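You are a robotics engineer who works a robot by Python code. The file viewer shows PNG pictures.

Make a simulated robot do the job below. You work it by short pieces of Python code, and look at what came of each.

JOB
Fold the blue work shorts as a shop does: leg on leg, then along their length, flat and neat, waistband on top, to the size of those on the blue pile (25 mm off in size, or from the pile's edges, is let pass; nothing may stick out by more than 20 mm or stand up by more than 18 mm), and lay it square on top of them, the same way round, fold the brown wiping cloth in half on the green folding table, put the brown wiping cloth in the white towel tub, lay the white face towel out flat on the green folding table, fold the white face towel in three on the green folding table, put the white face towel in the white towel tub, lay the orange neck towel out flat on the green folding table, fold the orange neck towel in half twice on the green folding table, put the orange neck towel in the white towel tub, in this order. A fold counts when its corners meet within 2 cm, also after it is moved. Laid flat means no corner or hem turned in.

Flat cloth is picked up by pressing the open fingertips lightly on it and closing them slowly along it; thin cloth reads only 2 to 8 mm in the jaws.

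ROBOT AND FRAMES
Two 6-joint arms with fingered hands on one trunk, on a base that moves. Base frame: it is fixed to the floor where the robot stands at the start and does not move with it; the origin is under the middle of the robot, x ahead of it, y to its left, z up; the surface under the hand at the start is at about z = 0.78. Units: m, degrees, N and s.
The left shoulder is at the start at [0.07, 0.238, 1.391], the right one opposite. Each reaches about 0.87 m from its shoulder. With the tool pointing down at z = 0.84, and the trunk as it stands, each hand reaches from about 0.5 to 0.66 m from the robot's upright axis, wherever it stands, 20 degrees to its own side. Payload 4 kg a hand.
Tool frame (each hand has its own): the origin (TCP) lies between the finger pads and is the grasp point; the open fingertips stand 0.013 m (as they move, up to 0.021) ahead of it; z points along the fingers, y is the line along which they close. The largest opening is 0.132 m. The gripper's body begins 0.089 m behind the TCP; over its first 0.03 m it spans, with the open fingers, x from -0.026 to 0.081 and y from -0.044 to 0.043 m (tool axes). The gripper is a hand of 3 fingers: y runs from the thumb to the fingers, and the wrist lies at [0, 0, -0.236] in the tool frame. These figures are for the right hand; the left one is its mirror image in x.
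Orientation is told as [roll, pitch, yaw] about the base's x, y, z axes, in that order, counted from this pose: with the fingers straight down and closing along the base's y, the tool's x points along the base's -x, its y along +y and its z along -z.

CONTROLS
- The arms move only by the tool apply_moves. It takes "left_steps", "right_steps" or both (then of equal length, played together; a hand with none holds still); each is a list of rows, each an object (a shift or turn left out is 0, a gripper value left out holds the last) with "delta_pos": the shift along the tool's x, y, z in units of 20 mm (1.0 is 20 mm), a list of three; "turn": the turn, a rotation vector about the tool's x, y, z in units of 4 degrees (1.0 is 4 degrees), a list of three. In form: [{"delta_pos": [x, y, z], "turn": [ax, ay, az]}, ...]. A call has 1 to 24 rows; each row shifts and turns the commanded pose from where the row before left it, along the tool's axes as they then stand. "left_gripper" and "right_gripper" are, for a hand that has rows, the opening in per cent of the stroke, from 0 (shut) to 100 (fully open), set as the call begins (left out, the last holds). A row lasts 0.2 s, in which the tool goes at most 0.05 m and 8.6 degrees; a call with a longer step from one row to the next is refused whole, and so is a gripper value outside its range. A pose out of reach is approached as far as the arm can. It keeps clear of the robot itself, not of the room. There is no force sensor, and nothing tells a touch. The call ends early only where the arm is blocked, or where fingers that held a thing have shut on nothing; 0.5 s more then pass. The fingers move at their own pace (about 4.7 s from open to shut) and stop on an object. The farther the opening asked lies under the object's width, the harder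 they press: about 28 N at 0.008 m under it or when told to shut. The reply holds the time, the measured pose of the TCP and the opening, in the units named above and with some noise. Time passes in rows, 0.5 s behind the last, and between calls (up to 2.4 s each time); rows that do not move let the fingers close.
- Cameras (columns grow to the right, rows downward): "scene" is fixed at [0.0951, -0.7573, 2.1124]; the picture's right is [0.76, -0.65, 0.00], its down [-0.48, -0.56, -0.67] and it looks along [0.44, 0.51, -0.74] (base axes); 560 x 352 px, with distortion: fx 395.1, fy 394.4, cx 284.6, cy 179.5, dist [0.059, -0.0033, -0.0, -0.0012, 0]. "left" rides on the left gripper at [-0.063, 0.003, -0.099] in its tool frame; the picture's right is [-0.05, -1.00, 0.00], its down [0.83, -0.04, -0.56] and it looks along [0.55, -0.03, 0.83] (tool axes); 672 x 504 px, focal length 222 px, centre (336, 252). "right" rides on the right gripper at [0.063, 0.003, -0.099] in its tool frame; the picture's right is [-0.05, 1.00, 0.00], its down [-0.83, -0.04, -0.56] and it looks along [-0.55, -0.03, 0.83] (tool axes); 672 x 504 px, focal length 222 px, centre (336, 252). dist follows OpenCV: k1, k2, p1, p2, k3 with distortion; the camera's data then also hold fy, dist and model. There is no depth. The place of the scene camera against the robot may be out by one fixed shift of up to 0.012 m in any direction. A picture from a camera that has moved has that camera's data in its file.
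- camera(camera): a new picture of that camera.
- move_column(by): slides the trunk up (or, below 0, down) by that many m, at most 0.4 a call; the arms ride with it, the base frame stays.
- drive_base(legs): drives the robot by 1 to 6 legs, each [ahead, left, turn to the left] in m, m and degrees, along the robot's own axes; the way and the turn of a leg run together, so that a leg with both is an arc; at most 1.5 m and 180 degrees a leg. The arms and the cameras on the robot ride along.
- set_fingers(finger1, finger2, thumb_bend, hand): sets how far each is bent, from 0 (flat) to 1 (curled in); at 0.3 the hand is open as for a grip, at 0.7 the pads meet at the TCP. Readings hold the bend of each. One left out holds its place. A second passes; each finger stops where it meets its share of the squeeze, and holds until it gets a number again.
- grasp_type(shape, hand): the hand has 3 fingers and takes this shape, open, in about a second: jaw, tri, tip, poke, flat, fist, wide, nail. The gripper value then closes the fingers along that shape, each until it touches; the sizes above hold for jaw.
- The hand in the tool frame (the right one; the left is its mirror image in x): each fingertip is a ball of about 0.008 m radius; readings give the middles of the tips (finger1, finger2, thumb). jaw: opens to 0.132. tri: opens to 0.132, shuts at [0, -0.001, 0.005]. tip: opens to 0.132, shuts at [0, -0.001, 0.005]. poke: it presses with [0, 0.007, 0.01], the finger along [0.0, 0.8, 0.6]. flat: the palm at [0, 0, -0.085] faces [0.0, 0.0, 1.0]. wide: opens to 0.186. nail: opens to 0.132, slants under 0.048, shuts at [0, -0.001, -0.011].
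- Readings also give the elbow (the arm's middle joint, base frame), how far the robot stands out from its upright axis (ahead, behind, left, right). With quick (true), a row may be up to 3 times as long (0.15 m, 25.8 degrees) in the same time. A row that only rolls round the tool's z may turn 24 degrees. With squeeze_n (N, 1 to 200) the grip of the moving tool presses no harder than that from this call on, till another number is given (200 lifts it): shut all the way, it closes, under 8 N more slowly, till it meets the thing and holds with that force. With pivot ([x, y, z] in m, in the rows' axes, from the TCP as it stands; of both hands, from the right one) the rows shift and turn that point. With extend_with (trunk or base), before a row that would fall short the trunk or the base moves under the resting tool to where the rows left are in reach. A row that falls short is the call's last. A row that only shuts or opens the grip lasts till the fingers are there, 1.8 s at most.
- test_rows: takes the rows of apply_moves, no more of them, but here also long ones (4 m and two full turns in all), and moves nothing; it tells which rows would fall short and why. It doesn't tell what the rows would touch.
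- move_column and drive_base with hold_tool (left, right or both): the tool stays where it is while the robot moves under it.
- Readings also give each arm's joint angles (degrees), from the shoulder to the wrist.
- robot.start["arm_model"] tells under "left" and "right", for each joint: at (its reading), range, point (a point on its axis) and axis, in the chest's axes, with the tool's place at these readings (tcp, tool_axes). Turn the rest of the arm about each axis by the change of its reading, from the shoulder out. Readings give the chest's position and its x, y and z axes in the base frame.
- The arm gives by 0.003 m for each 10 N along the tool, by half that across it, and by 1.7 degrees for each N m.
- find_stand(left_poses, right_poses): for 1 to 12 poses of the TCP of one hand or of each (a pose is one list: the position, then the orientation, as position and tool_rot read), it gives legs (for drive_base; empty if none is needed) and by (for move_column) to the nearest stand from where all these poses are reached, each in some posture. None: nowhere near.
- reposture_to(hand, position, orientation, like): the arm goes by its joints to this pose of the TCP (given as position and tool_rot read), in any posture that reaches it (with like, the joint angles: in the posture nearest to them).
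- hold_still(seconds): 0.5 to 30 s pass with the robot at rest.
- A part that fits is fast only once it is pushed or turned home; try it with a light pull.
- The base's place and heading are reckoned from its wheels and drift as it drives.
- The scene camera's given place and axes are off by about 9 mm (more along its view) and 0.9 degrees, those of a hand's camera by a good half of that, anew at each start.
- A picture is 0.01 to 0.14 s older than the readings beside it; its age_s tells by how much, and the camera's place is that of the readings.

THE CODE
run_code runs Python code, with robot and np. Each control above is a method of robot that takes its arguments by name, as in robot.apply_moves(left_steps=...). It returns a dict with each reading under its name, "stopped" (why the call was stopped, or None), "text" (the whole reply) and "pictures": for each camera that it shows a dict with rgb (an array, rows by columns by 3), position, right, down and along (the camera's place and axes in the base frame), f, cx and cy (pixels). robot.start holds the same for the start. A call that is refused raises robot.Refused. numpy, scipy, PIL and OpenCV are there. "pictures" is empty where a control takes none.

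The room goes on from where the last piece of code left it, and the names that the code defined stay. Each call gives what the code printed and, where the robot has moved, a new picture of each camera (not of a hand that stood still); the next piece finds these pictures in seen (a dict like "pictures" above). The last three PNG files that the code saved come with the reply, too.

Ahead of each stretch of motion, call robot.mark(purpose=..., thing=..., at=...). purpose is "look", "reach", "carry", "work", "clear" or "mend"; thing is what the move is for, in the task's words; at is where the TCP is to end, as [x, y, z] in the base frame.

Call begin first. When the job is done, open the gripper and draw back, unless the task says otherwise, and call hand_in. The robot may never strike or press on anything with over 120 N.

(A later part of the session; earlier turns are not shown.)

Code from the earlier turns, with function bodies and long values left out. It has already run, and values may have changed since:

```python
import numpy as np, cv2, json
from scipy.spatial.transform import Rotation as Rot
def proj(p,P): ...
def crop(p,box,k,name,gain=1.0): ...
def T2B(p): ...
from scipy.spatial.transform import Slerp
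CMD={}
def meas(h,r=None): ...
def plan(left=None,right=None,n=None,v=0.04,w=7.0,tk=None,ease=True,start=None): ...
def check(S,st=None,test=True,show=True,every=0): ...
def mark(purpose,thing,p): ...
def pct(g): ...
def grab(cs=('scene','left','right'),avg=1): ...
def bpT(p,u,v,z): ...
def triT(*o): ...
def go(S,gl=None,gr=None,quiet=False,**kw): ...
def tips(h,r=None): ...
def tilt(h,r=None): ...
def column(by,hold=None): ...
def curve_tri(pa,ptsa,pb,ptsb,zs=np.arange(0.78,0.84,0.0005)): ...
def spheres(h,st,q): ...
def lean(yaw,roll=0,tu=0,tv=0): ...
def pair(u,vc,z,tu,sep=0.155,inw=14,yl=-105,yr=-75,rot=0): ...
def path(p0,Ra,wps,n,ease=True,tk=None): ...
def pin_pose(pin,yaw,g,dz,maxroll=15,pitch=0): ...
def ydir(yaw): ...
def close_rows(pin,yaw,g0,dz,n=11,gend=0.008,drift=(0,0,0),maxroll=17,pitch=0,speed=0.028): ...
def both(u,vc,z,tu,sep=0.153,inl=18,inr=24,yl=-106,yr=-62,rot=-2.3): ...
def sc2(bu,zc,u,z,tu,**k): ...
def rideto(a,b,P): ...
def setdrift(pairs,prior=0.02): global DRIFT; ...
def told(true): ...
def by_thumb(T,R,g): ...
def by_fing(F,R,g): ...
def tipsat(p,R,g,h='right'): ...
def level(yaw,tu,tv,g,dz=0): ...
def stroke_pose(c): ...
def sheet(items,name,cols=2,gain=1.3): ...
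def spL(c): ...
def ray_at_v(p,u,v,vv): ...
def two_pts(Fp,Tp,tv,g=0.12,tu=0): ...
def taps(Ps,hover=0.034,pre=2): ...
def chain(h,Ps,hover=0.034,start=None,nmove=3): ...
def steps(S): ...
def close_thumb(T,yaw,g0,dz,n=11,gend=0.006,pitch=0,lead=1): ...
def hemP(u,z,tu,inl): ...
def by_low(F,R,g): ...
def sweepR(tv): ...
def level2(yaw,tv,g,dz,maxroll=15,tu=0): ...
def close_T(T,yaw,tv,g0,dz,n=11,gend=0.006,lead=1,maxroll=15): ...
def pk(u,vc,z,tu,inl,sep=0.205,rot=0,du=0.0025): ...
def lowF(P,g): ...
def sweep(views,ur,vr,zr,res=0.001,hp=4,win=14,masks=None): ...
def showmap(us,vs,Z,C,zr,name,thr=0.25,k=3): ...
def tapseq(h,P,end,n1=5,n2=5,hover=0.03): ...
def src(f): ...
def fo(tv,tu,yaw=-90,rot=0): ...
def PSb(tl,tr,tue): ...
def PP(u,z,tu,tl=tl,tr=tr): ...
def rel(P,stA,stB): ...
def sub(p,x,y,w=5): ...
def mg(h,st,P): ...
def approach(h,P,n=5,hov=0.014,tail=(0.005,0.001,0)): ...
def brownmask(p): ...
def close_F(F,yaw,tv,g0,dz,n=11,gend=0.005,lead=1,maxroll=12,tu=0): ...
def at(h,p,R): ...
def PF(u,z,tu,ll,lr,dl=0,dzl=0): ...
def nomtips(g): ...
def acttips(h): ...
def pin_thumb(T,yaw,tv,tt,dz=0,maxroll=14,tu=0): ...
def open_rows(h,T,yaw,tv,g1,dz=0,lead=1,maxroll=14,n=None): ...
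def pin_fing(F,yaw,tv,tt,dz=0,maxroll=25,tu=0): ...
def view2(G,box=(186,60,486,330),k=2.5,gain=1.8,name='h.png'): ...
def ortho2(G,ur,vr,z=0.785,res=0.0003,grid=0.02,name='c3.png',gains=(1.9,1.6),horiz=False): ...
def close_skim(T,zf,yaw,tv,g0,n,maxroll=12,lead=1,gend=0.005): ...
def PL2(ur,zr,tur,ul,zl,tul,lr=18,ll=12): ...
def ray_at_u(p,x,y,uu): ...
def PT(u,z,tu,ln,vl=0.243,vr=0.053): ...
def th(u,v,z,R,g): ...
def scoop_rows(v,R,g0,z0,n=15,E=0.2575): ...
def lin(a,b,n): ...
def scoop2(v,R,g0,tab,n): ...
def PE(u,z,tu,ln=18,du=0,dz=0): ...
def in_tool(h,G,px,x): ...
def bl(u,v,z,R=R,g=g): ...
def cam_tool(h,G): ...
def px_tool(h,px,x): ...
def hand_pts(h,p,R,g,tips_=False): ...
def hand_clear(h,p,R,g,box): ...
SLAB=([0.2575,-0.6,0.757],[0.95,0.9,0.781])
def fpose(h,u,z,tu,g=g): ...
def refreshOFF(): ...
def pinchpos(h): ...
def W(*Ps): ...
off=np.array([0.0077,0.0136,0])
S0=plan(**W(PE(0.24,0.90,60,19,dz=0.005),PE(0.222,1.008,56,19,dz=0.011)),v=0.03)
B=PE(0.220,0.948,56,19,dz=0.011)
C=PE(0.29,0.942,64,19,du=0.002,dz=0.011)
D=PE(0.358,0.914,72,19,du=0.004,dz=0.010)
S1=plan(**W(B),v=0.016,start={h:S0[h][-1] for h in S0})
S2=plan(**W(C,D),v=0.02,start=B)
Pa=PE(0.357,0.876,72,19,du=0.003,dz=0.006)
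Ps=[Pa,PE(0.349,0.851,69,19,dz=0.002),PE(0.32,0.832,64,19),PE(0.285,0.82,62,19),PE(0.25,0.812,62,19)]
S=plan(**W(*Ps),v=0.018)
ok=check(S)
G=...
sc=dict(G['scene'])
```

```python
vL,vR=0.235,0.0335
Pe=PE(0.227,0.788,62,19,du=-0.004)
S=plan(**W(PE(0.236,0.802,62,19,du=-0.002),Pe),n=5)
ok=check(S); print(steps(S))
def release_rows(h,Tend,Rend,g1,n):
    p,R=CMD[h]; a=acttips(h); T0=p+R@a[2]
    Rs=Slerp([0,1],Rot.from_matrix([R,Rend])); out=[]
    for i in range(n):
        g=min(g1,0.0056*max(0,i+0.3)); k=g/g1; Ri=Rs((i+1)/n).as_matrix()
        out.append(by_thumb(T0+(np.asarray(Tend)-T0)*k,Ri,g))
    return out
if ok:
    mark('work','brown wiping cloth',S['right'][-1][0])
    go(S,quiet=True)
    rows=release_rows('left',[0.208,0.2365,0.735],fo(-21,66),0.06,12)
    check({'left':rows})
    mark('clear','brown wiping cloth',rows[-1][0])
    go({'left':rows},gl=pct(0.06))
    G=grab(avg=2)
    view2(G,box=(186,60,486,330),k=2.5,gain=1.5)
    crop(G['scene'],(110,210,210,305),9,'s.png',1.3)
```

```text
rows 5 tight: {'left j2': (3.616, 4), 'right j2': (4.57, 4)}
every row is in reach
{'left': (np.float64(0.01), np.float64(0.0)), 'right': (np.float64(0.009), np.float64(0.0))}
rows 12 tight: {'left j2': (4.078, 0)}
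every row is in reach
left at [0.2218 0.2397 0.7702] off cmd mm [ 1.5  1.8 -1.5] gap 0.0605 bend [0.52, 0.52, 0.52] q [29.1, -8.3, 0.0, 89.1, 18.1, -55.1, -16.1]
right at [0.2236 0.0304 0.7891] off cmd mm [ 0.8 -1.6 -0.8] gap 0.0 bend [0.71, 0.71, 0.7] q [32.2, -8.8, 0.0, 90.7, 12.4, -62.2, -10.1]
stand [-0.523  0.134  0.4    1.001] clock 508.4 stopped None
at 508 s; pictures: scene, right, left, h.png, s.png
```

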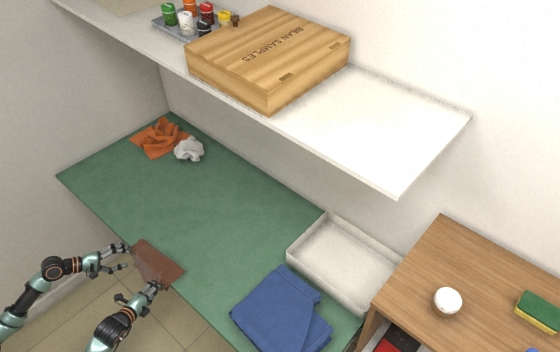

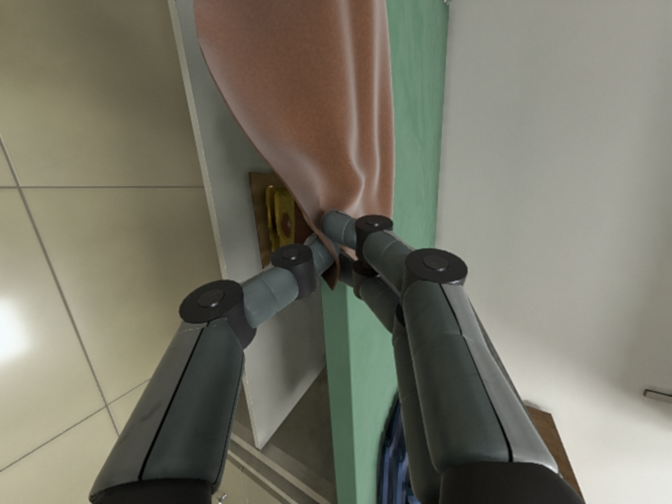

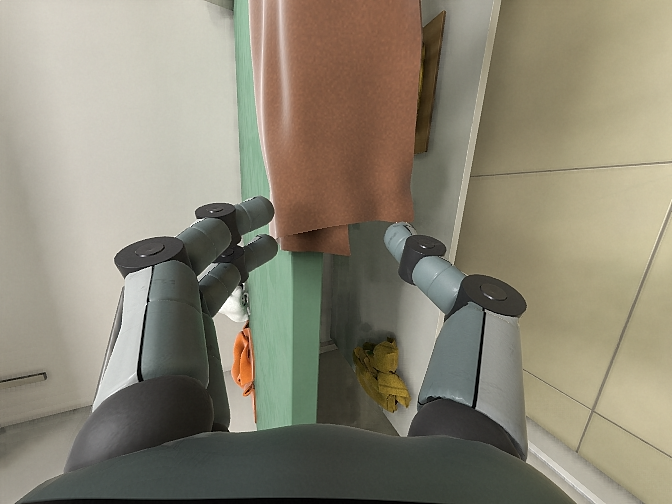

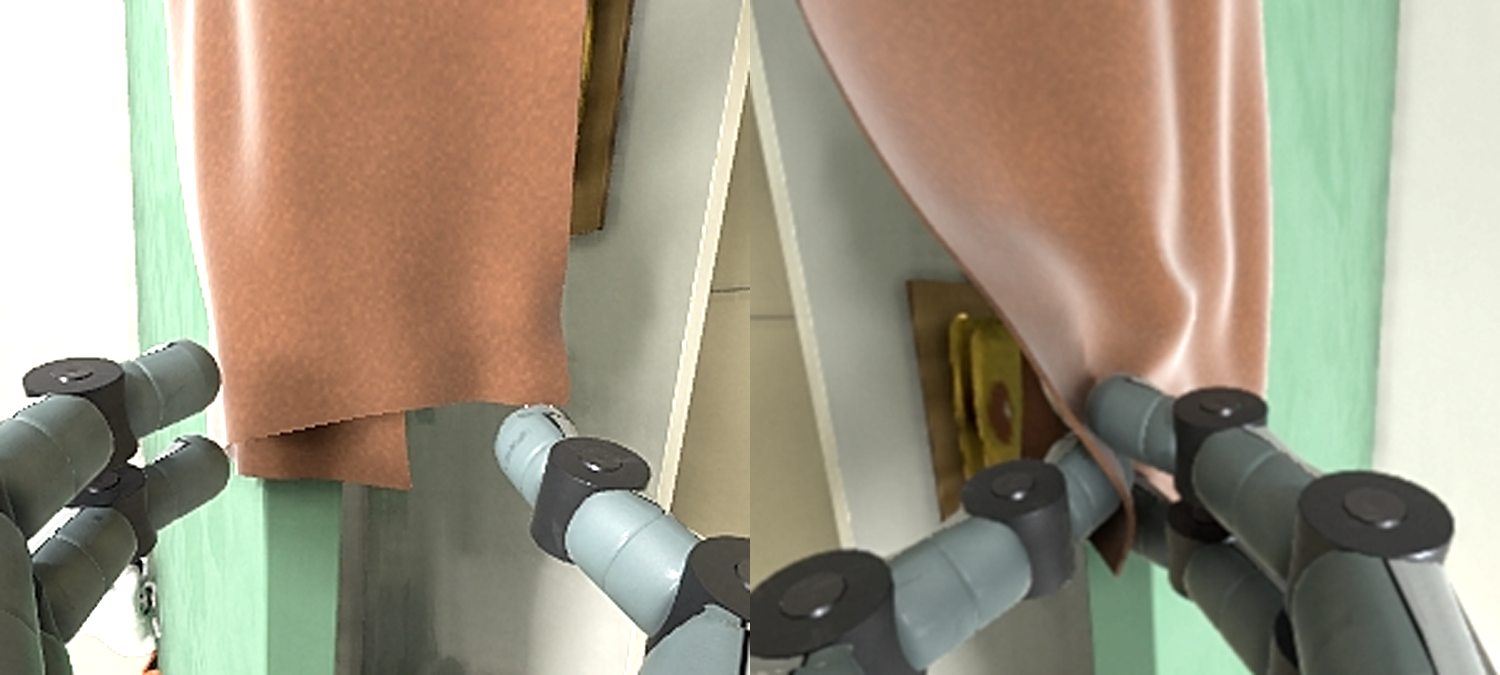

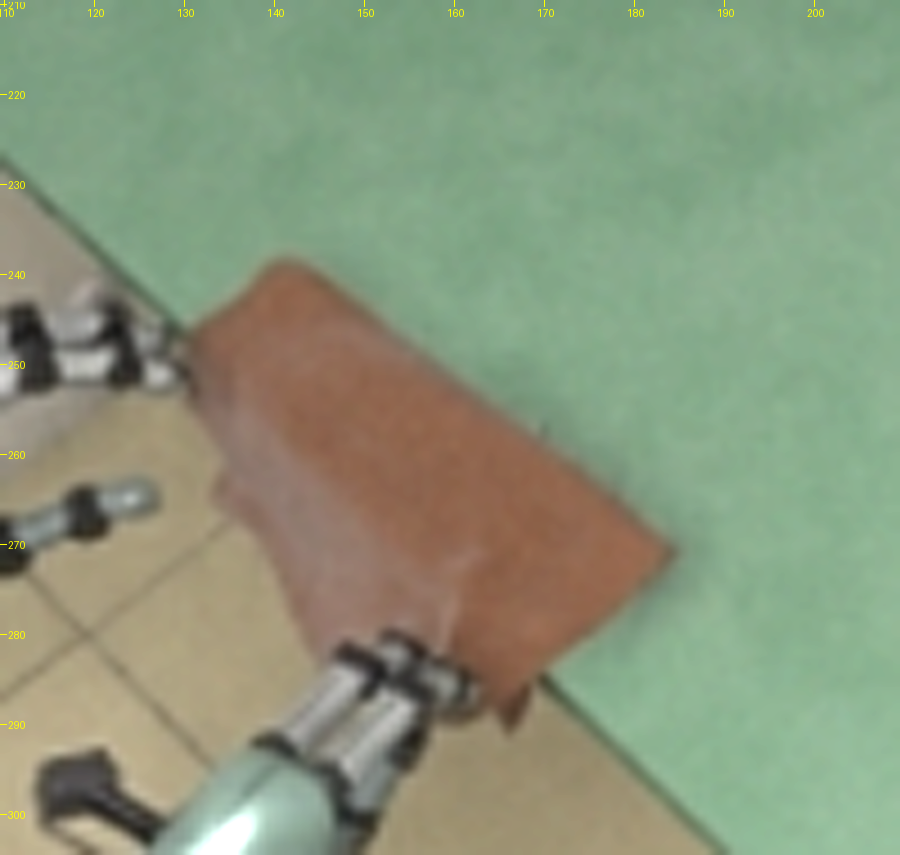

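```python
G1=G
G=grab(avg=1)
sc=dict(G['scene']); sc['position']=sc['position']+T2B(off)
print('upper L',triT((G['left'],414,220),(sc,133,264.5)))
for uu in(0.235,0.24,0.245,0.25): print(uu,ray_at_u(G['left'],414,220,uu),ray_at_u(G['left'],350,255.5,uu))
print('fold ends',bpT(sc,141,238,0.79).round(4),bpT(sc,184.7,270.7,0.79).round(4))
sheet([cv2.resize(x['left']['rgb'][120:300,230:460],None,fx=3.3,fy=3.3,interpolation=cv2.INTER_CUBIC) for x in(G1,G)],'h.png',gain=1.5)
```

```text
upper L (array([0.2321, 0.2321, 0.7044]), array([0.0022, 0.0022]))
0.235 [0.235  0.2309 0.6993] [0.235  0.2539 0.7496]
0.24 [0.24   0.2314 0.6943] [0.24   0.2553 0.7468]
0.245 [0.245  0.2318 0.6894] [0.245  0.2567 0.744 ]
0.25 [0.25   0.2323 0.6845] [0.25   0.2581 0.7412]
fold ends [0.3098 0.2515 0.79  ] [0.3264 0.0042 0.79  ]
at 508 s; pictures: h.png
```

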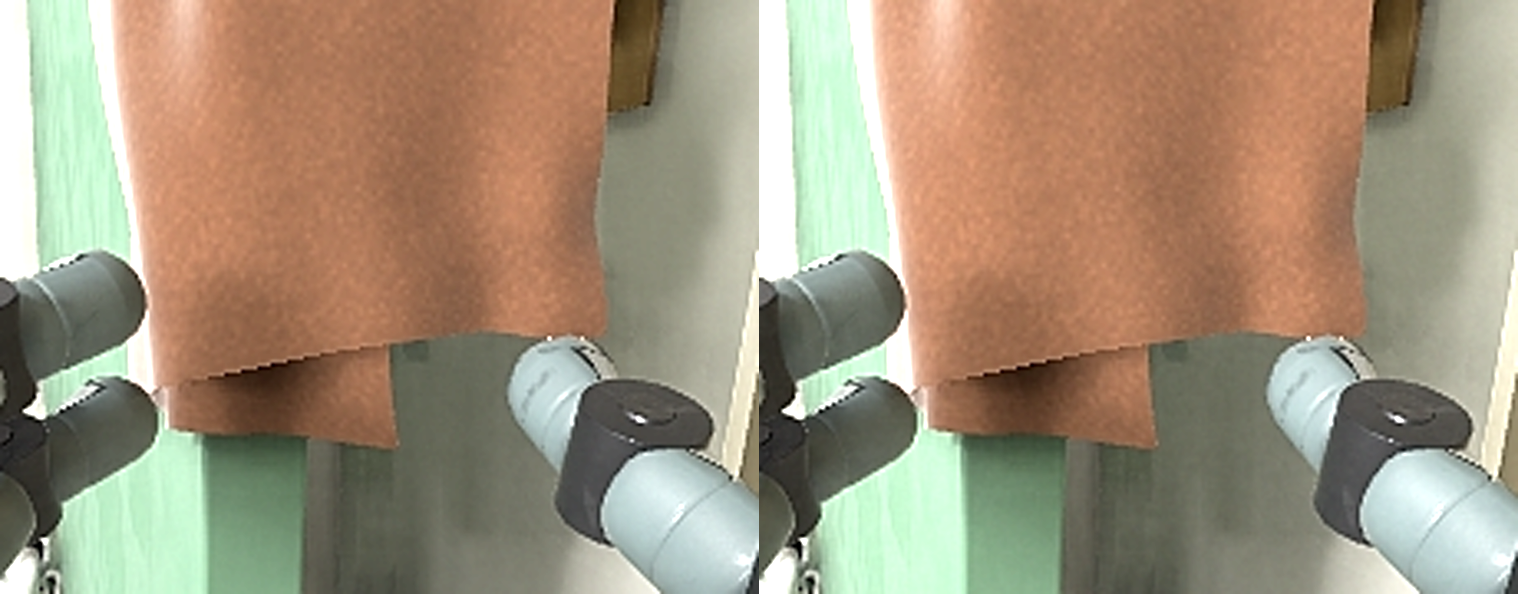

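```python
RL=fo(-24,69); vv=0.2165
tab=[(0.11,0.249,0.688),(0.092,0.249,0.705),(0.074,0.243,0.720),(0.056,0.228,0.730),(0.036,0.212,0.742),(0.018,0.203,0.755),(0.004,0.199,0.765)]
pre=[]
T0=tips('left')[2]
Rs=Slerp([0,1],Rot.from_matrix([CMD['left'][1],RL]))
for i in range(9):
    g=min(0.11,0.06+0.0056*(i+0.4)); k=(g-0.06)/0.05
    pre.append(by_thumb(T0+(np.array([0.209,vv,0.688])-T0)*k,Rs((i+1)/9).as_matrix(),g))
pre+=[th(u,vv,0.687,RL,0.11) for u in(0.219,0.235,0.247)]
SC=scoop2(vv,RL,0.11,tab,20); SC+=[SC[-1]]*2
for i,(p,R) in enumerate(SC[::2]):
    g=max(0.004,0.11-0.0056*(2*i+0.5)); t=tipsat(p,R,g); print(round(g,3),t.round(4).tolist(),round(hand_clear('left',p,R,g,SLAB),4))
ok=check({'left':pre+SC})
```

```text
0.107 [[0.2986, 0.2271, 0.8036], [0.2894, 0.2051, 0.8071], [0.249, 0.2165, 0.6906]] 0.0193
0.096 [[0.2945, 0.2271, 0.8037], [0.2854, 0.2051, 0.8072], [0.249, 0.2165, 0.7012]] 0.0208
0.085 [[0.2881, 0.2271, 0.803], [0.279, 0.2051, 0.8065], [0.2466, 0.2165, 0.711]] 0.0215
0.074 [[0.2802, 0.2271, 0.8018], [0.2711, 0.2051, 0.8053], [0.2427, 0.2165, 0.7202]] 0.0216
0.062 [[0.2668, 0.2271, 0.7976], [0.2577, 0.2051, 0.8011], [0.2333, 0.2165, 0.7264]] 0.0186
0.051 [[0.2537, 0.2271, 0.7935], [0.2445, 0.2051, 0.797], [0.2242, 0.2165, 0.7329]] 0.0192
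0.04 [[0.2407, 0.2271, 0.7898], [0.2316, 0.2051, 0.7933], [0.2152, 0.2165, 0.7396]] 0.0246
0.029 [[0.2299, 0.2271, 0.7869], [0.2208, 0.2051, 0.7904], [0.2084, 0.2165, 0.7472]] 0.0324
0.018 [[0.2203, 0.2271, 0.7846], [0.2112, 0.2051, 0.7881], [0.2029, 0.2165, 0.7553]] 0.04
0.006 [[0.2131, 0.2271, 0.7821], [0.204, 0.2051, 0.7856], [0.1997, 0.2165, 0.7633]] 0.0459
0.004 [[0.2116, 0.2271, 0.7816], [0.2025, 0.2051, 0.7851], [0.199, 0.2165, 0.765]] 0.0472
rows 34 tight: {'left j2': (0.92, 31)}
every row is in reach
at 508 s; pictures: scene
```

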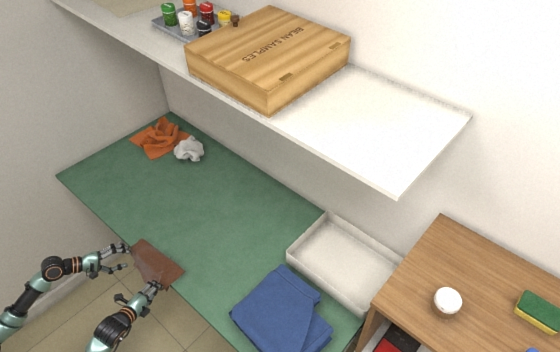

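```python
mark('mend','brown wiping cloth',pre[-1][0])
go({'left':pre},gl=pct(0.11))
G=grab(('left',),avg=1)
crop(G['left'],(200,120,520,330),4,'a.png',1.5)
print(tips('left'))
```

```text
left at [0.2675 0.2198 0.7457] off cmd mm [ 1.1  1.6 -1.9] gap 0.1101 bend [0.37, 0.37, 0.37] q [35.5, -7.8, 0.0, 71.9, 26.7, -43.3, -24.9]
right at [0.2238 0.0304 0.7889] off cmd mm [ 1.  -1.6 -1. ] gap 0.0 bend [0.71, 0.71, 0.7] q [32.2, -8.8, 0.0, 90.8, 12.4, -62.2, -10.1]
stand [-0.523  0.134  0.4    1.001] clock 511.2 stopped None
[[0.2898 0.207  0.8049]
 [0.2988 0.2286 0.8003]
 [0.2475 0.2187 0.6847]]
at 511 s; pictures: scene, left, a.png
```

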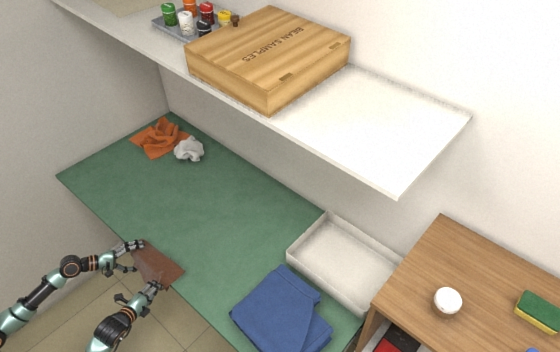

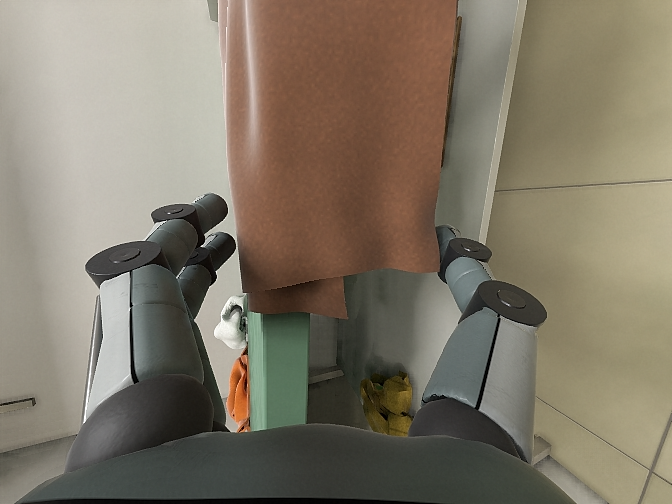

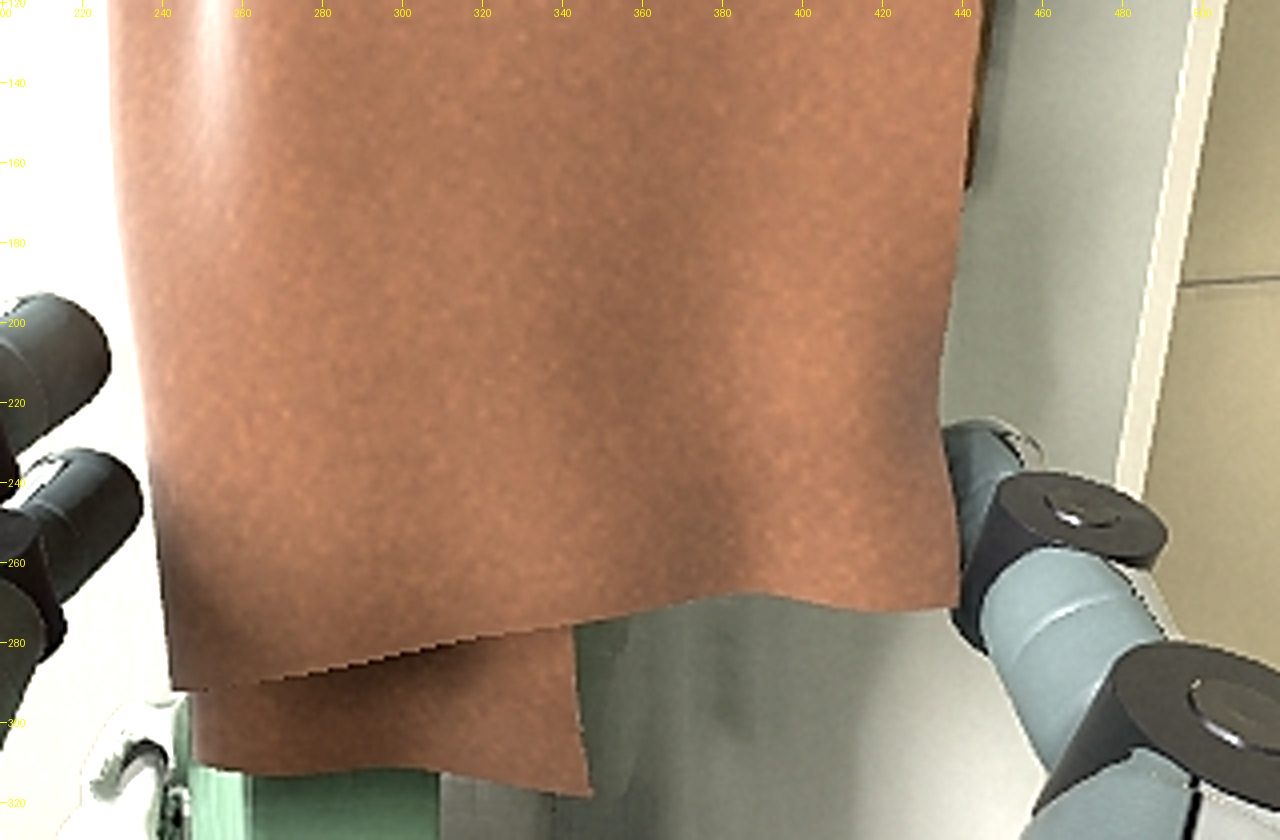

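```python
print('upper L',triT((G['left'],439.3,271.5),(G1['left'],414,220)))
print('lower L',triT((G['left'],347.5,318.5),(G1['left'],350,255.5)))
```

```text
upper L (array([0.2297, 0.2307, 0.7052]), array([0.0005, 0.0005]))
lower L (array([0.2491, 0.2578, 0.7416]), array([0.0001, 0.0001]))
at 511 s; pictures: none, as the robot has not moved
```

```python
tab=[(0.11,0.246,0.690),(0.095,0.243,0.705),(0.078,0.237,0.720),(0.060,0.225,0.732),(0.040,0.211,0.744),(0.020,0.203,0.757),(0.004,0.199,0.767)]
SC=scoop2(0.2135,RL,0.11,tab,20); SC+=[SC[-1]]*2
ok=check({'left':SC})
mark('mend','brown wiping cloth',SC[-1][0])
go({'left':SC},gl=0)
G=grab(avg=1)
view2(G,box=(186,60,486,330),k=2.5,gain=1.5)
crop(G['scene'],(110,210,210,305),9,'s.png',1.3)
refreshOFF(); print(pinchpos('left'),pinchpos('right'))
```

```text
rows 22 tight: {'left j2': (0.388, 19)}
every row is in reach
left at [0.2006 0.2165 0.7767] off cmd mm [ 1.2  1.3 -1.4] gap 0.0 bend [0.72, 0.72, 0.7] q [25.2, -11.1, 0.0, 93.9, 20.0, -54.7, -20.2]
right at [0.2236 0.0303 0.789 ] off cmd mm [ 0.8 -1.7 -0.9] gap 0.0 bend [0.71, 0.71, 0.7] q [32.2, -8.7, 0.0, 90.7, 12.4, -62.2, -10.1]
stand [-0.523  0.134  0.4    1.001] clock 516.0 stopped None
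[0.2042 0.2147 0.7728] [0.2277 0.0317 0.7877]
at 516 s; pictures: scene, left, h.png, s.png
```

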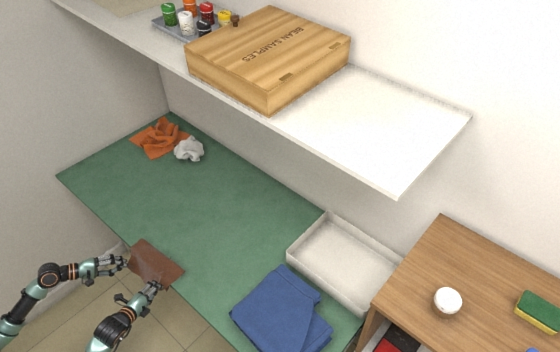

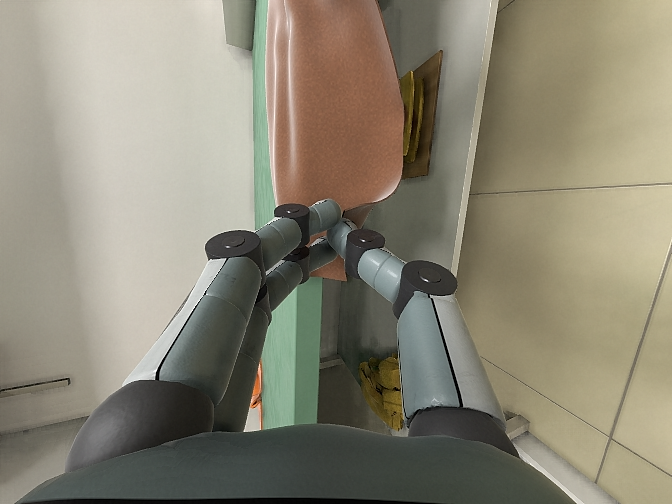

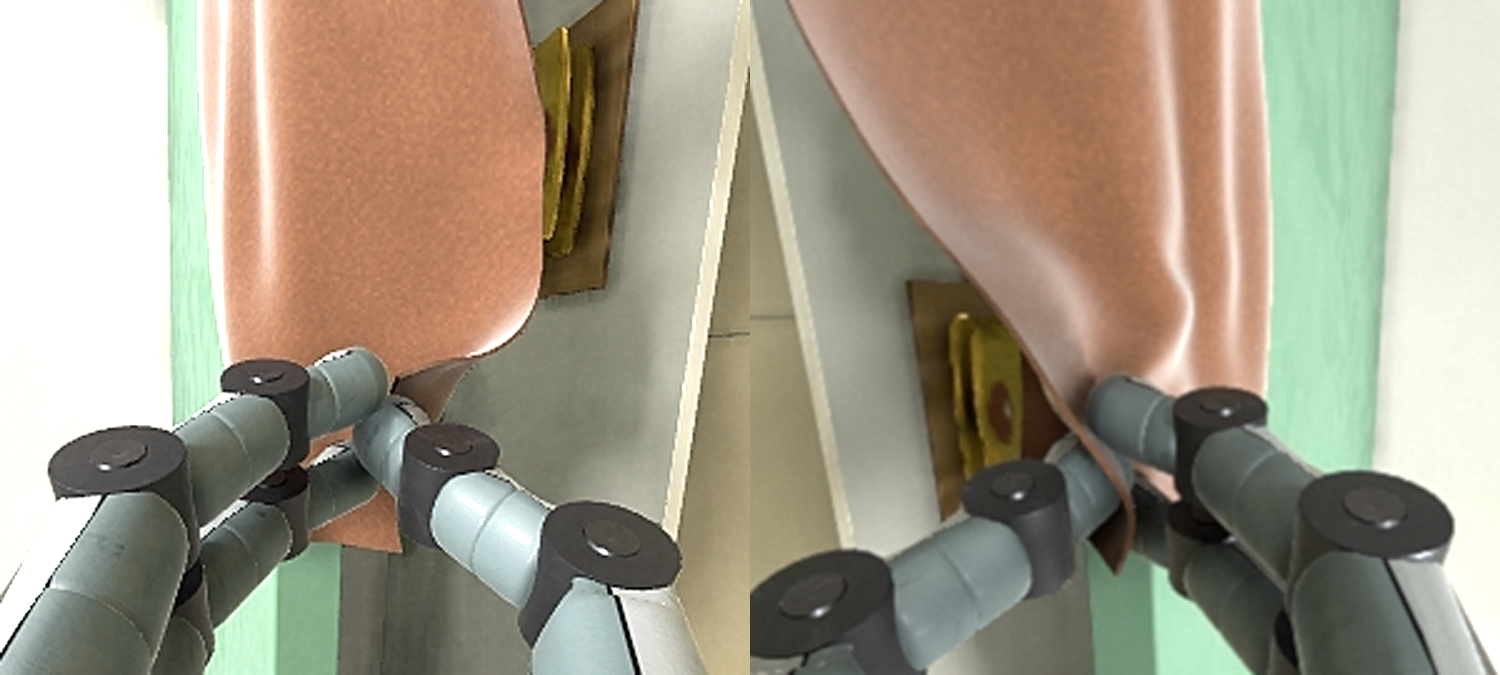

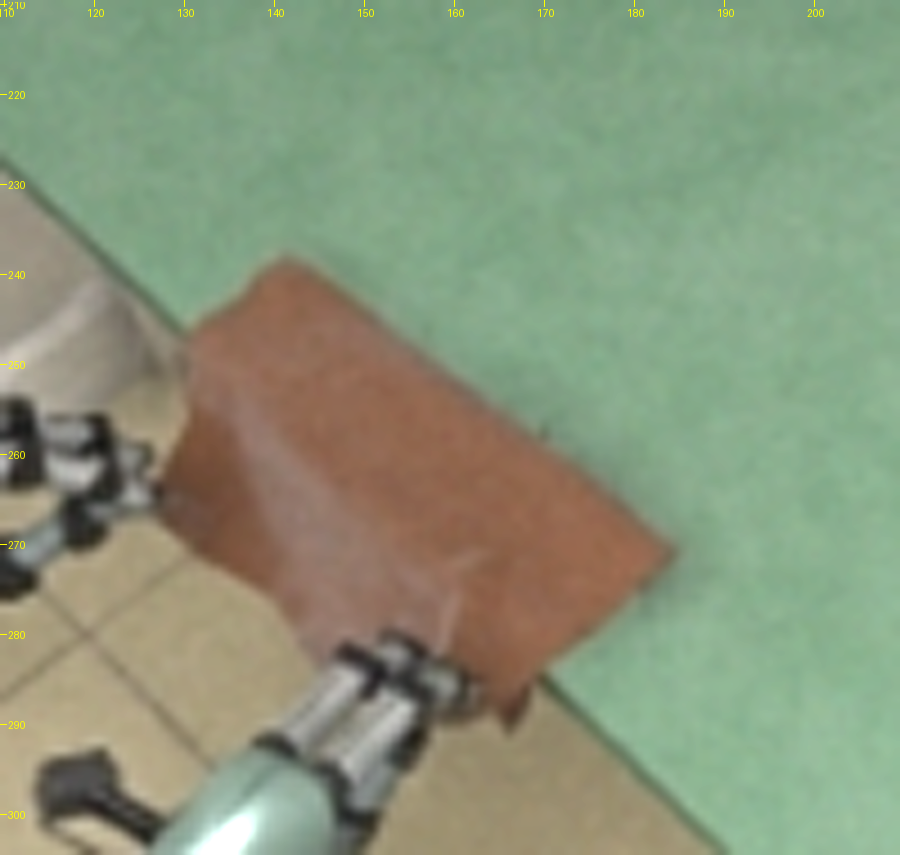

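```python
G=grab(('left',),avg=4)
crop(G['left'],(290,165,420,290),9,'a.png',1.7)
print(acttips('left'),[proj(G['left'],T2B(t)) for t in tips('left')])
```

```text
[[ 0.0119  0.0026  0.0053]
 [-0.0117  0.0015  0.0058]
 [ 0.0006 -0.0067  0.0047]] [array([327.70842122, 212.64095806]), array([324.43638592, 250.40856058]), array([341.7397197 , 234.71958349])]
at 518 s; pictures: a.png
```

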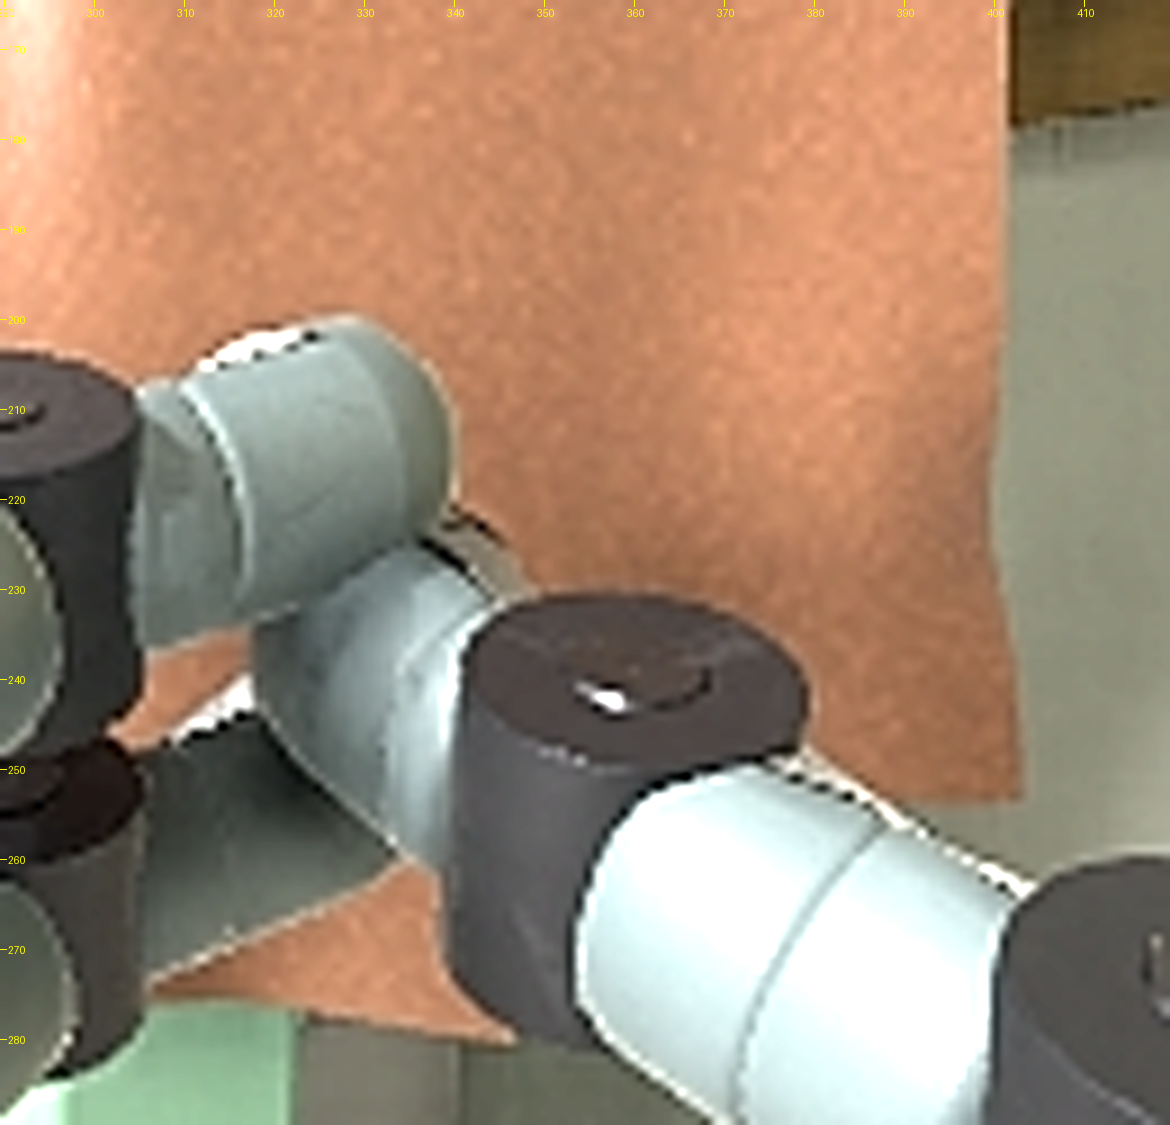

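```python
Rp=fo(-20,54); aT=acttips('left')[2]
def tp(u,v,z,R=Rp): return np.array([u,v,z])-R@aT,R
S=plan(left=[tp(0.225,0.225,0.812),tp(0.258,0.231,0.812),tp(0.267,0.231,0.802)],v=0.02)['left']
S+=[tp(0.267,0.231,0.795),tp(0.267,0.231,0.7915),tp(0.267,0.231,0.7912)]
S+=[tp(0.267+0.042*k,0.231+0.005*k,0.7912) for k in(0.08,0.22,0.38,0.54,0.70,0.85,0.96,1.0)]
ok=check({'left':S}); print(min(hand_clear('left',*P,0,SLAB) for P in S))
if ok:
    mark('mend','brown wiping cloth',S[-1][0])
    go({'left':S})
    print(tips('left'))
    G=grab(avg=1)
    sheet([G['left']['rgb'],G['right']['rgb']],'h.png',gain=1.5)
    crop(G['scene'],(110,210,210,305),9,'s.png',1.3)
```

```text
rows 20 tight: {'left j2': (0.625, 0)}
every row is in reach
0.002030266339477997
left at [0.31   0.2381 0.799 ] off cmd mm [ 0.8  1.  -0.3] gap 0.0 bend [0.74, 0.74, 0.71] q [55.0, -6.4, 0.0, 56.5, 16.4, -58.3, -9.1]
right at [0.2234 0.0304 0.7892] off cmd mm [ 0.6 -1.5 -0.7] gap 0.0 bend [0.71, 0.71, 0.7] q [32.1, -8.8, 0.0, 90.8, 12.4, -62.2, -10.1]
stand [-0.523  0.134  0.4    1.001] clock 521.9 stopped None
[[0.3081 0.2249 0.7981]
 [0.3154 0.2482 0.7925]
 [0.3117 0.2376 0.7989]]
at 522 s; pictures: scene, left, h.png, s.png
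```

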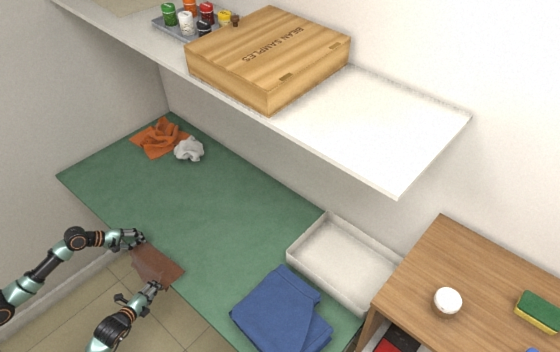

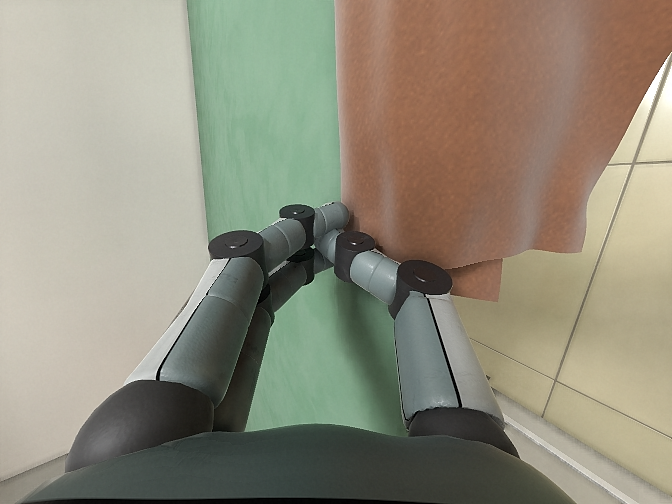

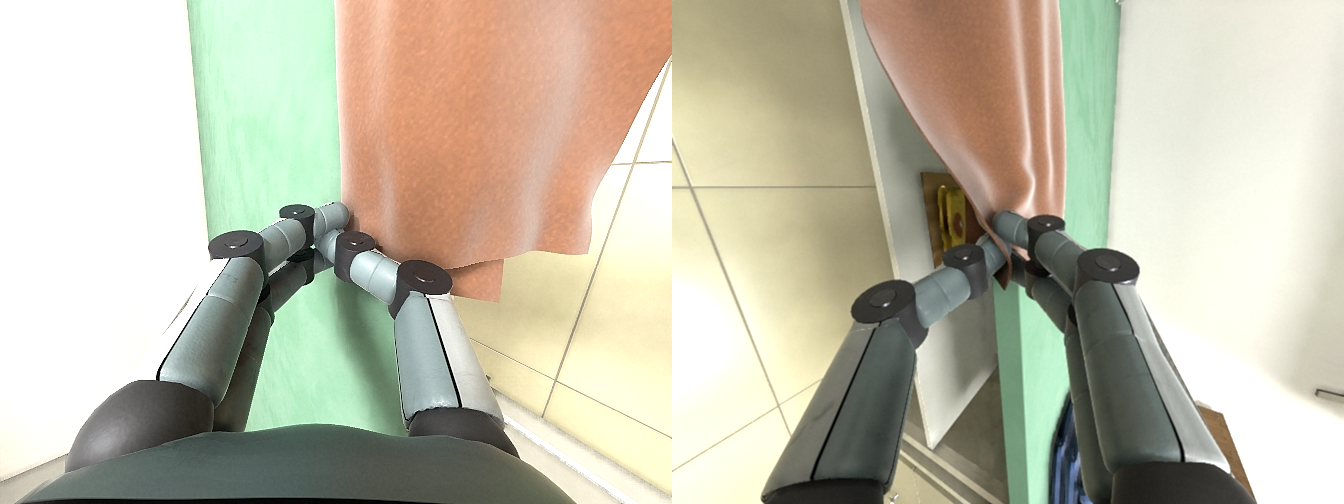

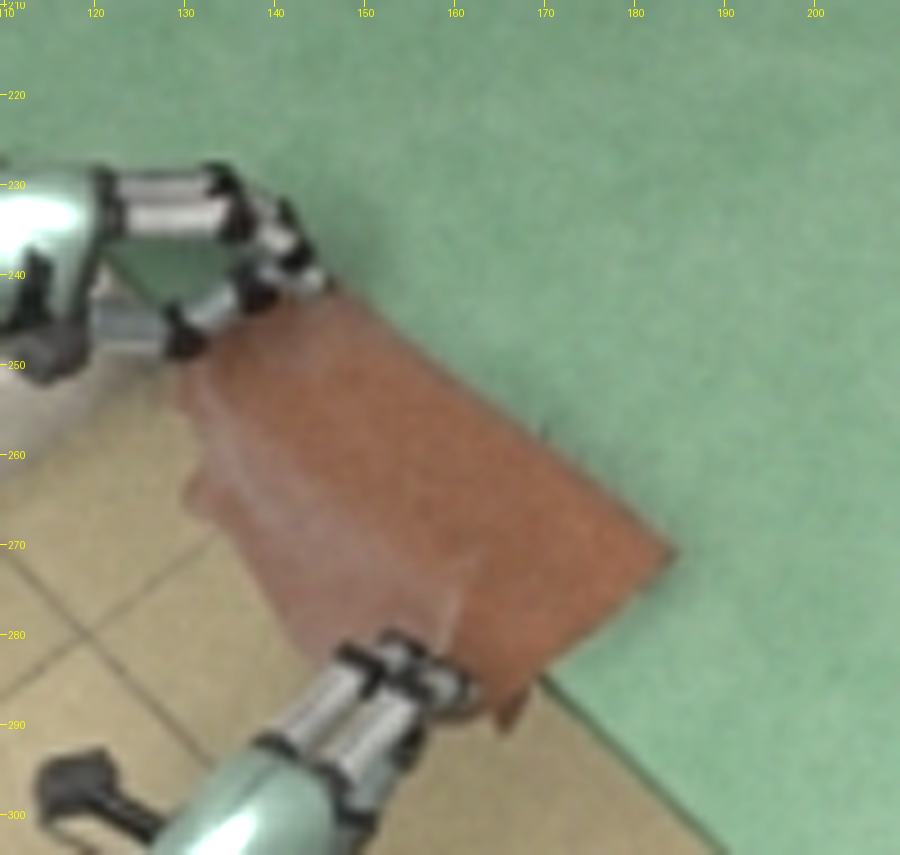

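```python
Rd=fo(-17,76); gD=0.112
def fp(u,v,z,R=Rd,g=gD): return by_low([u,v,z],R,g)
p,R=CMD['left']
wp=[(p+[-0.004,0,0.016],R),(p+[-0.06,0,0.02],fo(-20,60))]
S=path(p,R,wp,5,0.4)
# fingers hover before the edge while the thumb swings down
Rs=Slerp([0,1],Rot.from_matrix([S[-1][1],Rd]))
for i in range(16):
    g=min(gD,0.0056*(i+5.5)); k=(i+1)/16
    uu=np.interp(k,[0,0.25,0.8,1],[0.255,0.222,0.226,0.24]); zz=np.interp(k,[0,0.3,1],[0.822,0.812,0.803])
    S.append(by_low([uu,0.238,zz],Rs(k).as_matrix(),g))
S+=[fp(0.256,0.236,0.803),fp(0.267,0.236,0.799),fp(0.267,0.236,0.793),fp(0.267,0.236,0.7895),fp(0.267,0.236,0.7892)]
for i,(p,R) in enumerate(S):
    g=min(gD,0.0056*(i+0.5)); t=tipsat(p,R,g)
    if i%2==0: print(i,round(g,3),t[[0,2]].round(3).tolist(),round(hand_clear('left',p,R,g,SLAB),4))
print([round(hand_clear('left',*fp(u,0.238,0.7892),gD,SLAB),4) for u in(0.267,0.29,0.31)])
ok=check({'left':S}); print(steps({'left':S}))
```

```text
0 0.003 [[0.318, 0.247, 0.816], [0.303, 0.236, 0.804]] 0.0166
2 0.014 [[0.298, 0.247, 0.826], [0.278, 0.236, 0.804]] 0.0161
4 0.025 [[0.267, 0.247, 0.832], [0.242, 0.236, 0.799]] 0.027
6 0.036 [[0.238, 0.238, 0.818], [0.21, 0.227, 0.774]] 0.0484
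8 0.048 [[0.222, 0.238, 0.814], [0.19, 0.227, 0.759]] 0.055
10 0.059 [[0.223, 0.238, 0.811], [0.188, 0.227, 0.745]] 0.0532
12 0.07 [[0.224, 0.238, 0.809], [0.187, 0.227, 0.731]] 0.0517
14 0.081 [[0.225, 0.238, 0.808], [0.187, 0.227, 0.718]] 0.05
16 0.092 [[0.226, 0.238, 0.806], [0.188, 0.227, 0.705]] 0.0478
18 0.104 [[0.231, 0.238, 0.805], [0.194, 0.227, 0.691]] 0.0417
20 0.112 [[0.24, 0.238, 0.803], [0.205, 0.227, 0.68]] 0.0331
22 0.112 [[0.267, 0.236, 0.799], [0.232, 0.225, 0.676]] 0.0135
24 0.112 [[0.267, 0.236, 0.79], [0.232, 0.225, 0.666]] 0.0047
[0.0044, 0.0027, 0.0027]
rows 26 tight: {'left j2': (-2.792, 17)}
left hand would fall short: row 6, 7, 8, 9 (row 6: the arm would meet the robot's body; short by 0.008 m and 2.0 degrees; another posture of the arm reaches the last pose; with extend_with the robot looks for a place from which the rows are in reach)
{'left': (np.float64(0.027), np.float64(1.8))}
at 522 s; pictures: scene
```

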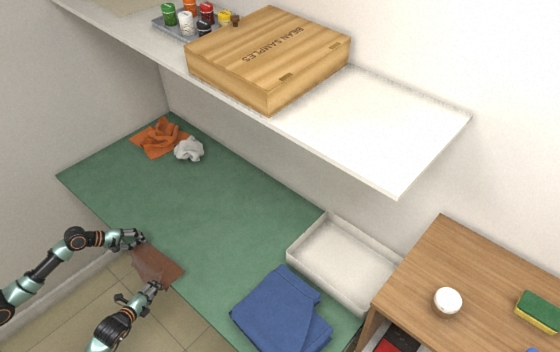

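```python
Rd=fo(-20,75)
def fp(u,v,z,R=Rd,g=gD): return by_low([u,v,z],R,g)
p,R=CMD['left']
wp=[(p+[-0.004,0,0.016],R),(p+[-0.055,0,0.02],fo(-21,60))]
S=path(p,R,wp,5,0.4)
Rs=Slerp([0,1],Rot.from_matrix([S[-1][1],Rd]))
for i in range(16):
    g=min(gD,0.0056*(i+5.5)); k=(i+1)/16
    uu=np.interp(k,[0,0.2,0.8,1],[0.262,0.238,0.244,0.25]); zz=np.interp(k,[0,0.3,1],[0.825,0.814,0.804])
    S.append(by_low([uu,0.24,zz],Rs(k).as_matrix(),g))
S+=[fp(0.26,0.236,0.803),fp(0.267,0.235,0.799),fp(0.267,0.235,0.793),fp(0.267,0.235,0.7897),fp(0.267,0.235,0.7895)]
ok=check({'left':S}); print(steps({'left':S}))
if ok:
    mark('mend','brown wiping cloth',S[-1][0])
    go({'left':S},gl=pct(gD)); print(tips('left'))
    Ga=grab(('left',),avg=1)
    S=[fp(0.267+0.03*k,0.235+0.003*k,0.7895) for k in(0.1,0.3,0.5,0.7,0.9,1.0)]
    go({'left':S}); print(tips('left'))
    G=grab(avg=1)
    sheet([Ga['left']['rgb'],G['left']['rgb']],'h.png',gain=1.4)
    crop(G['scene'],(110,210,210,305),9,'s.png',1.3)
```

```text
rows 26 tight: {'left j2': (1.339, 17)}
every row is in reach
{'left': (np.float64(0.023), np.float64(1.8))}
left at [0.2438 0.2266 0.7286] off cmd mm [ 1.7  1.2 -1.8] gap 0.1126 bend [0.37, 0.36, 0.36] q [26.9, -9.5, 0.0, 78.3, 25.2, -34.7, -28.7]
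right at [0.2236 0.0303 0.7891] off cmd mm [ 0.8 -1.7 -0.8] gap 0.0 bend [0.71, 0.71, 0.7] q [32.2, -8.8, 0.0, 90.8, 12.4, -62.2, -10.1]
stand [-0.523  0.134  0.4    1.001] clock 528.3 stopped None
[[0.2616 0.2128 0.7888]
 [0.2682 0.2357 0.7881]
 [0.2302 0.2252 0.6649]]
left at [0.2736 0.2298 0.7291] off cmd mm [ 1.6  1.4 -1.3] gap 0.1126 bend [0.37, 0.36, 0.36] q [32.8, -8.1, 0.0, 69.2, 28.4, -31.6, -30.7]
right at [0.2236 0.0303 0.7891] off cmd mm [ 0.8 -1.7 -0.8] gap 0.0 bend [0.71, 0.71, 0.7] q [32.2, -8.8, 0.0, 90.8, 12.4, -62.2, -10.1]
stand [-0.523  0.134  0.4    1.001] clock 530.0 stopped None
[[0.2915 0.216  0.7893]
 [0.2981 0.239  0.7886]
 [0.26   0.2284 0.6654]]
at 530 s; pictures: scene, left, h.png, s.png
```

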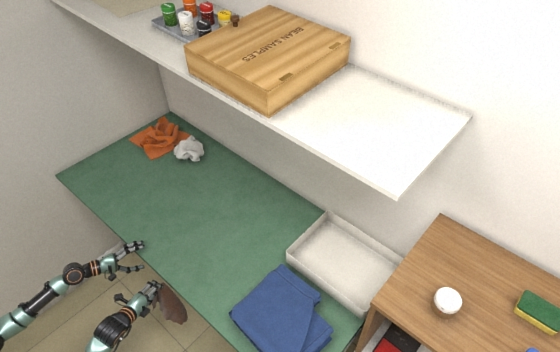

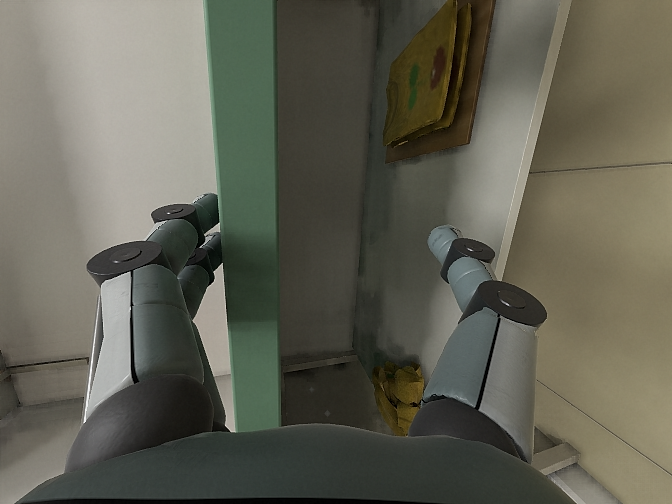

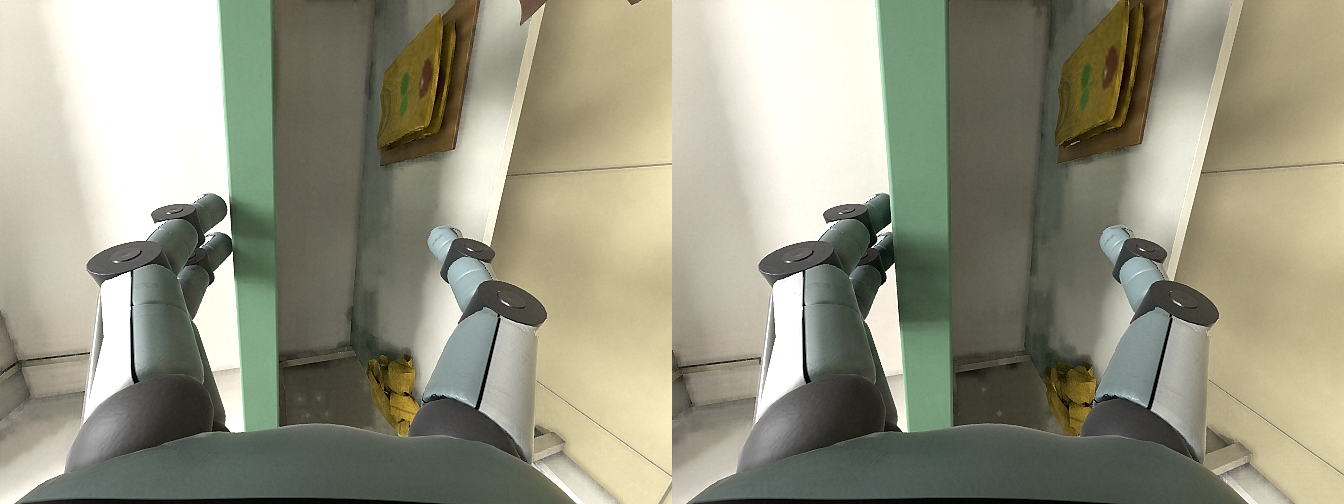

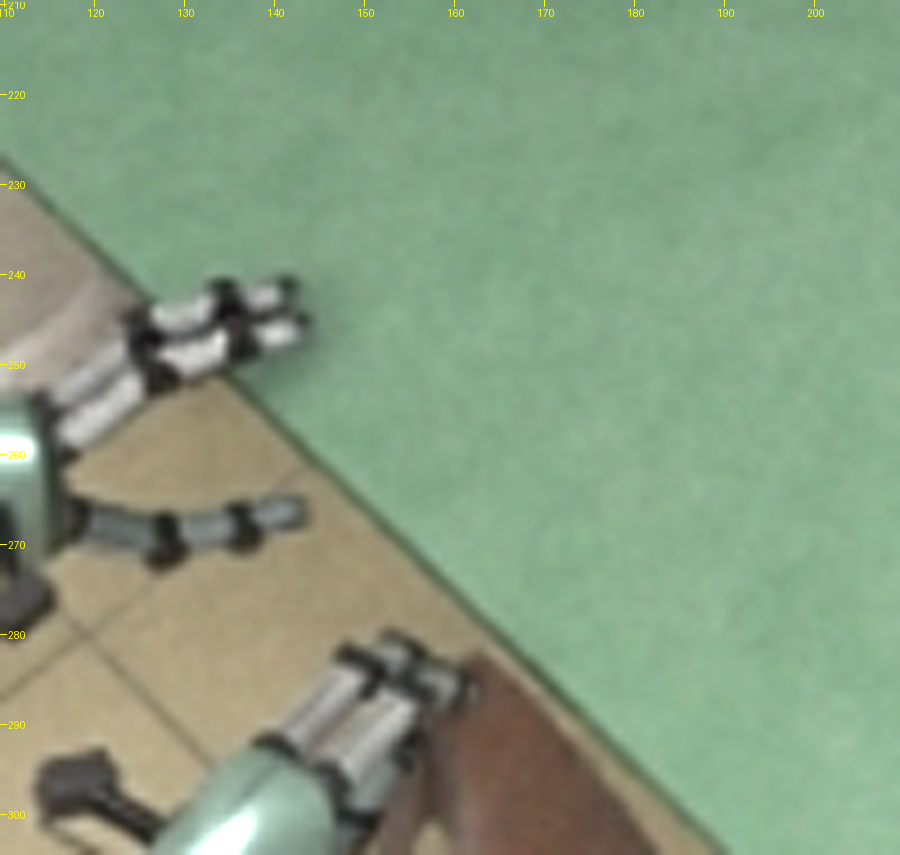

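```python
G=grab(avg=1)
crop(G['scene'],(130,265,210,345),11,'s.png',1.5)
crop(G['right'],(0,0,672,504),1.6,'b.png',1.4)
print(robot.start['arm_model']['left'])
```

```text
{'at': [12.33, 24.82, 0.0, 104.6, 27.11, -115.23, 96.7], 'range': [[-66.0, 170.0], [-23.0, 147.0], [0.0, 0.0], [2.0, 144.0], [-164.0, 164.0], [-115.0, 115.0], [-172.0, 172.0]], 'point': [[0.0662, 0.1669, 0.0007], [0.0662, 0.2367, 0.0008], [0.0851, 0.2772, -0.0844], [0.1583, 0.3715, -0.2767], [0.2617, 0.373, -0.2571], [0.4538, 0.3502, -0.1643], [0.4542, 0.3501, -0.2193]], 'axis': [[0.0, -1.0, -0.0007], [0.9764, -0.0001, 0.2162], [0.0, 0.0, 0.0], [0.0908, -0.9073, -0.4105], [-0.8954, 0.1061, -0.4324], [-0.1179, -0.993, 0.0005], [-0.0067, 0.0013, 1.0]], 'slides': [False, False, False, False, False, False, False], 'tcp': [0.4554, 0.3499, -0.4007], 'tool_axes': [[-1.0, 0.0012, -0.0067], [0.0012, 1.0, -0.0013], [0.0067, -0.0013, -1.0]]}
at 531 s; pictures: s.png, b.png
```

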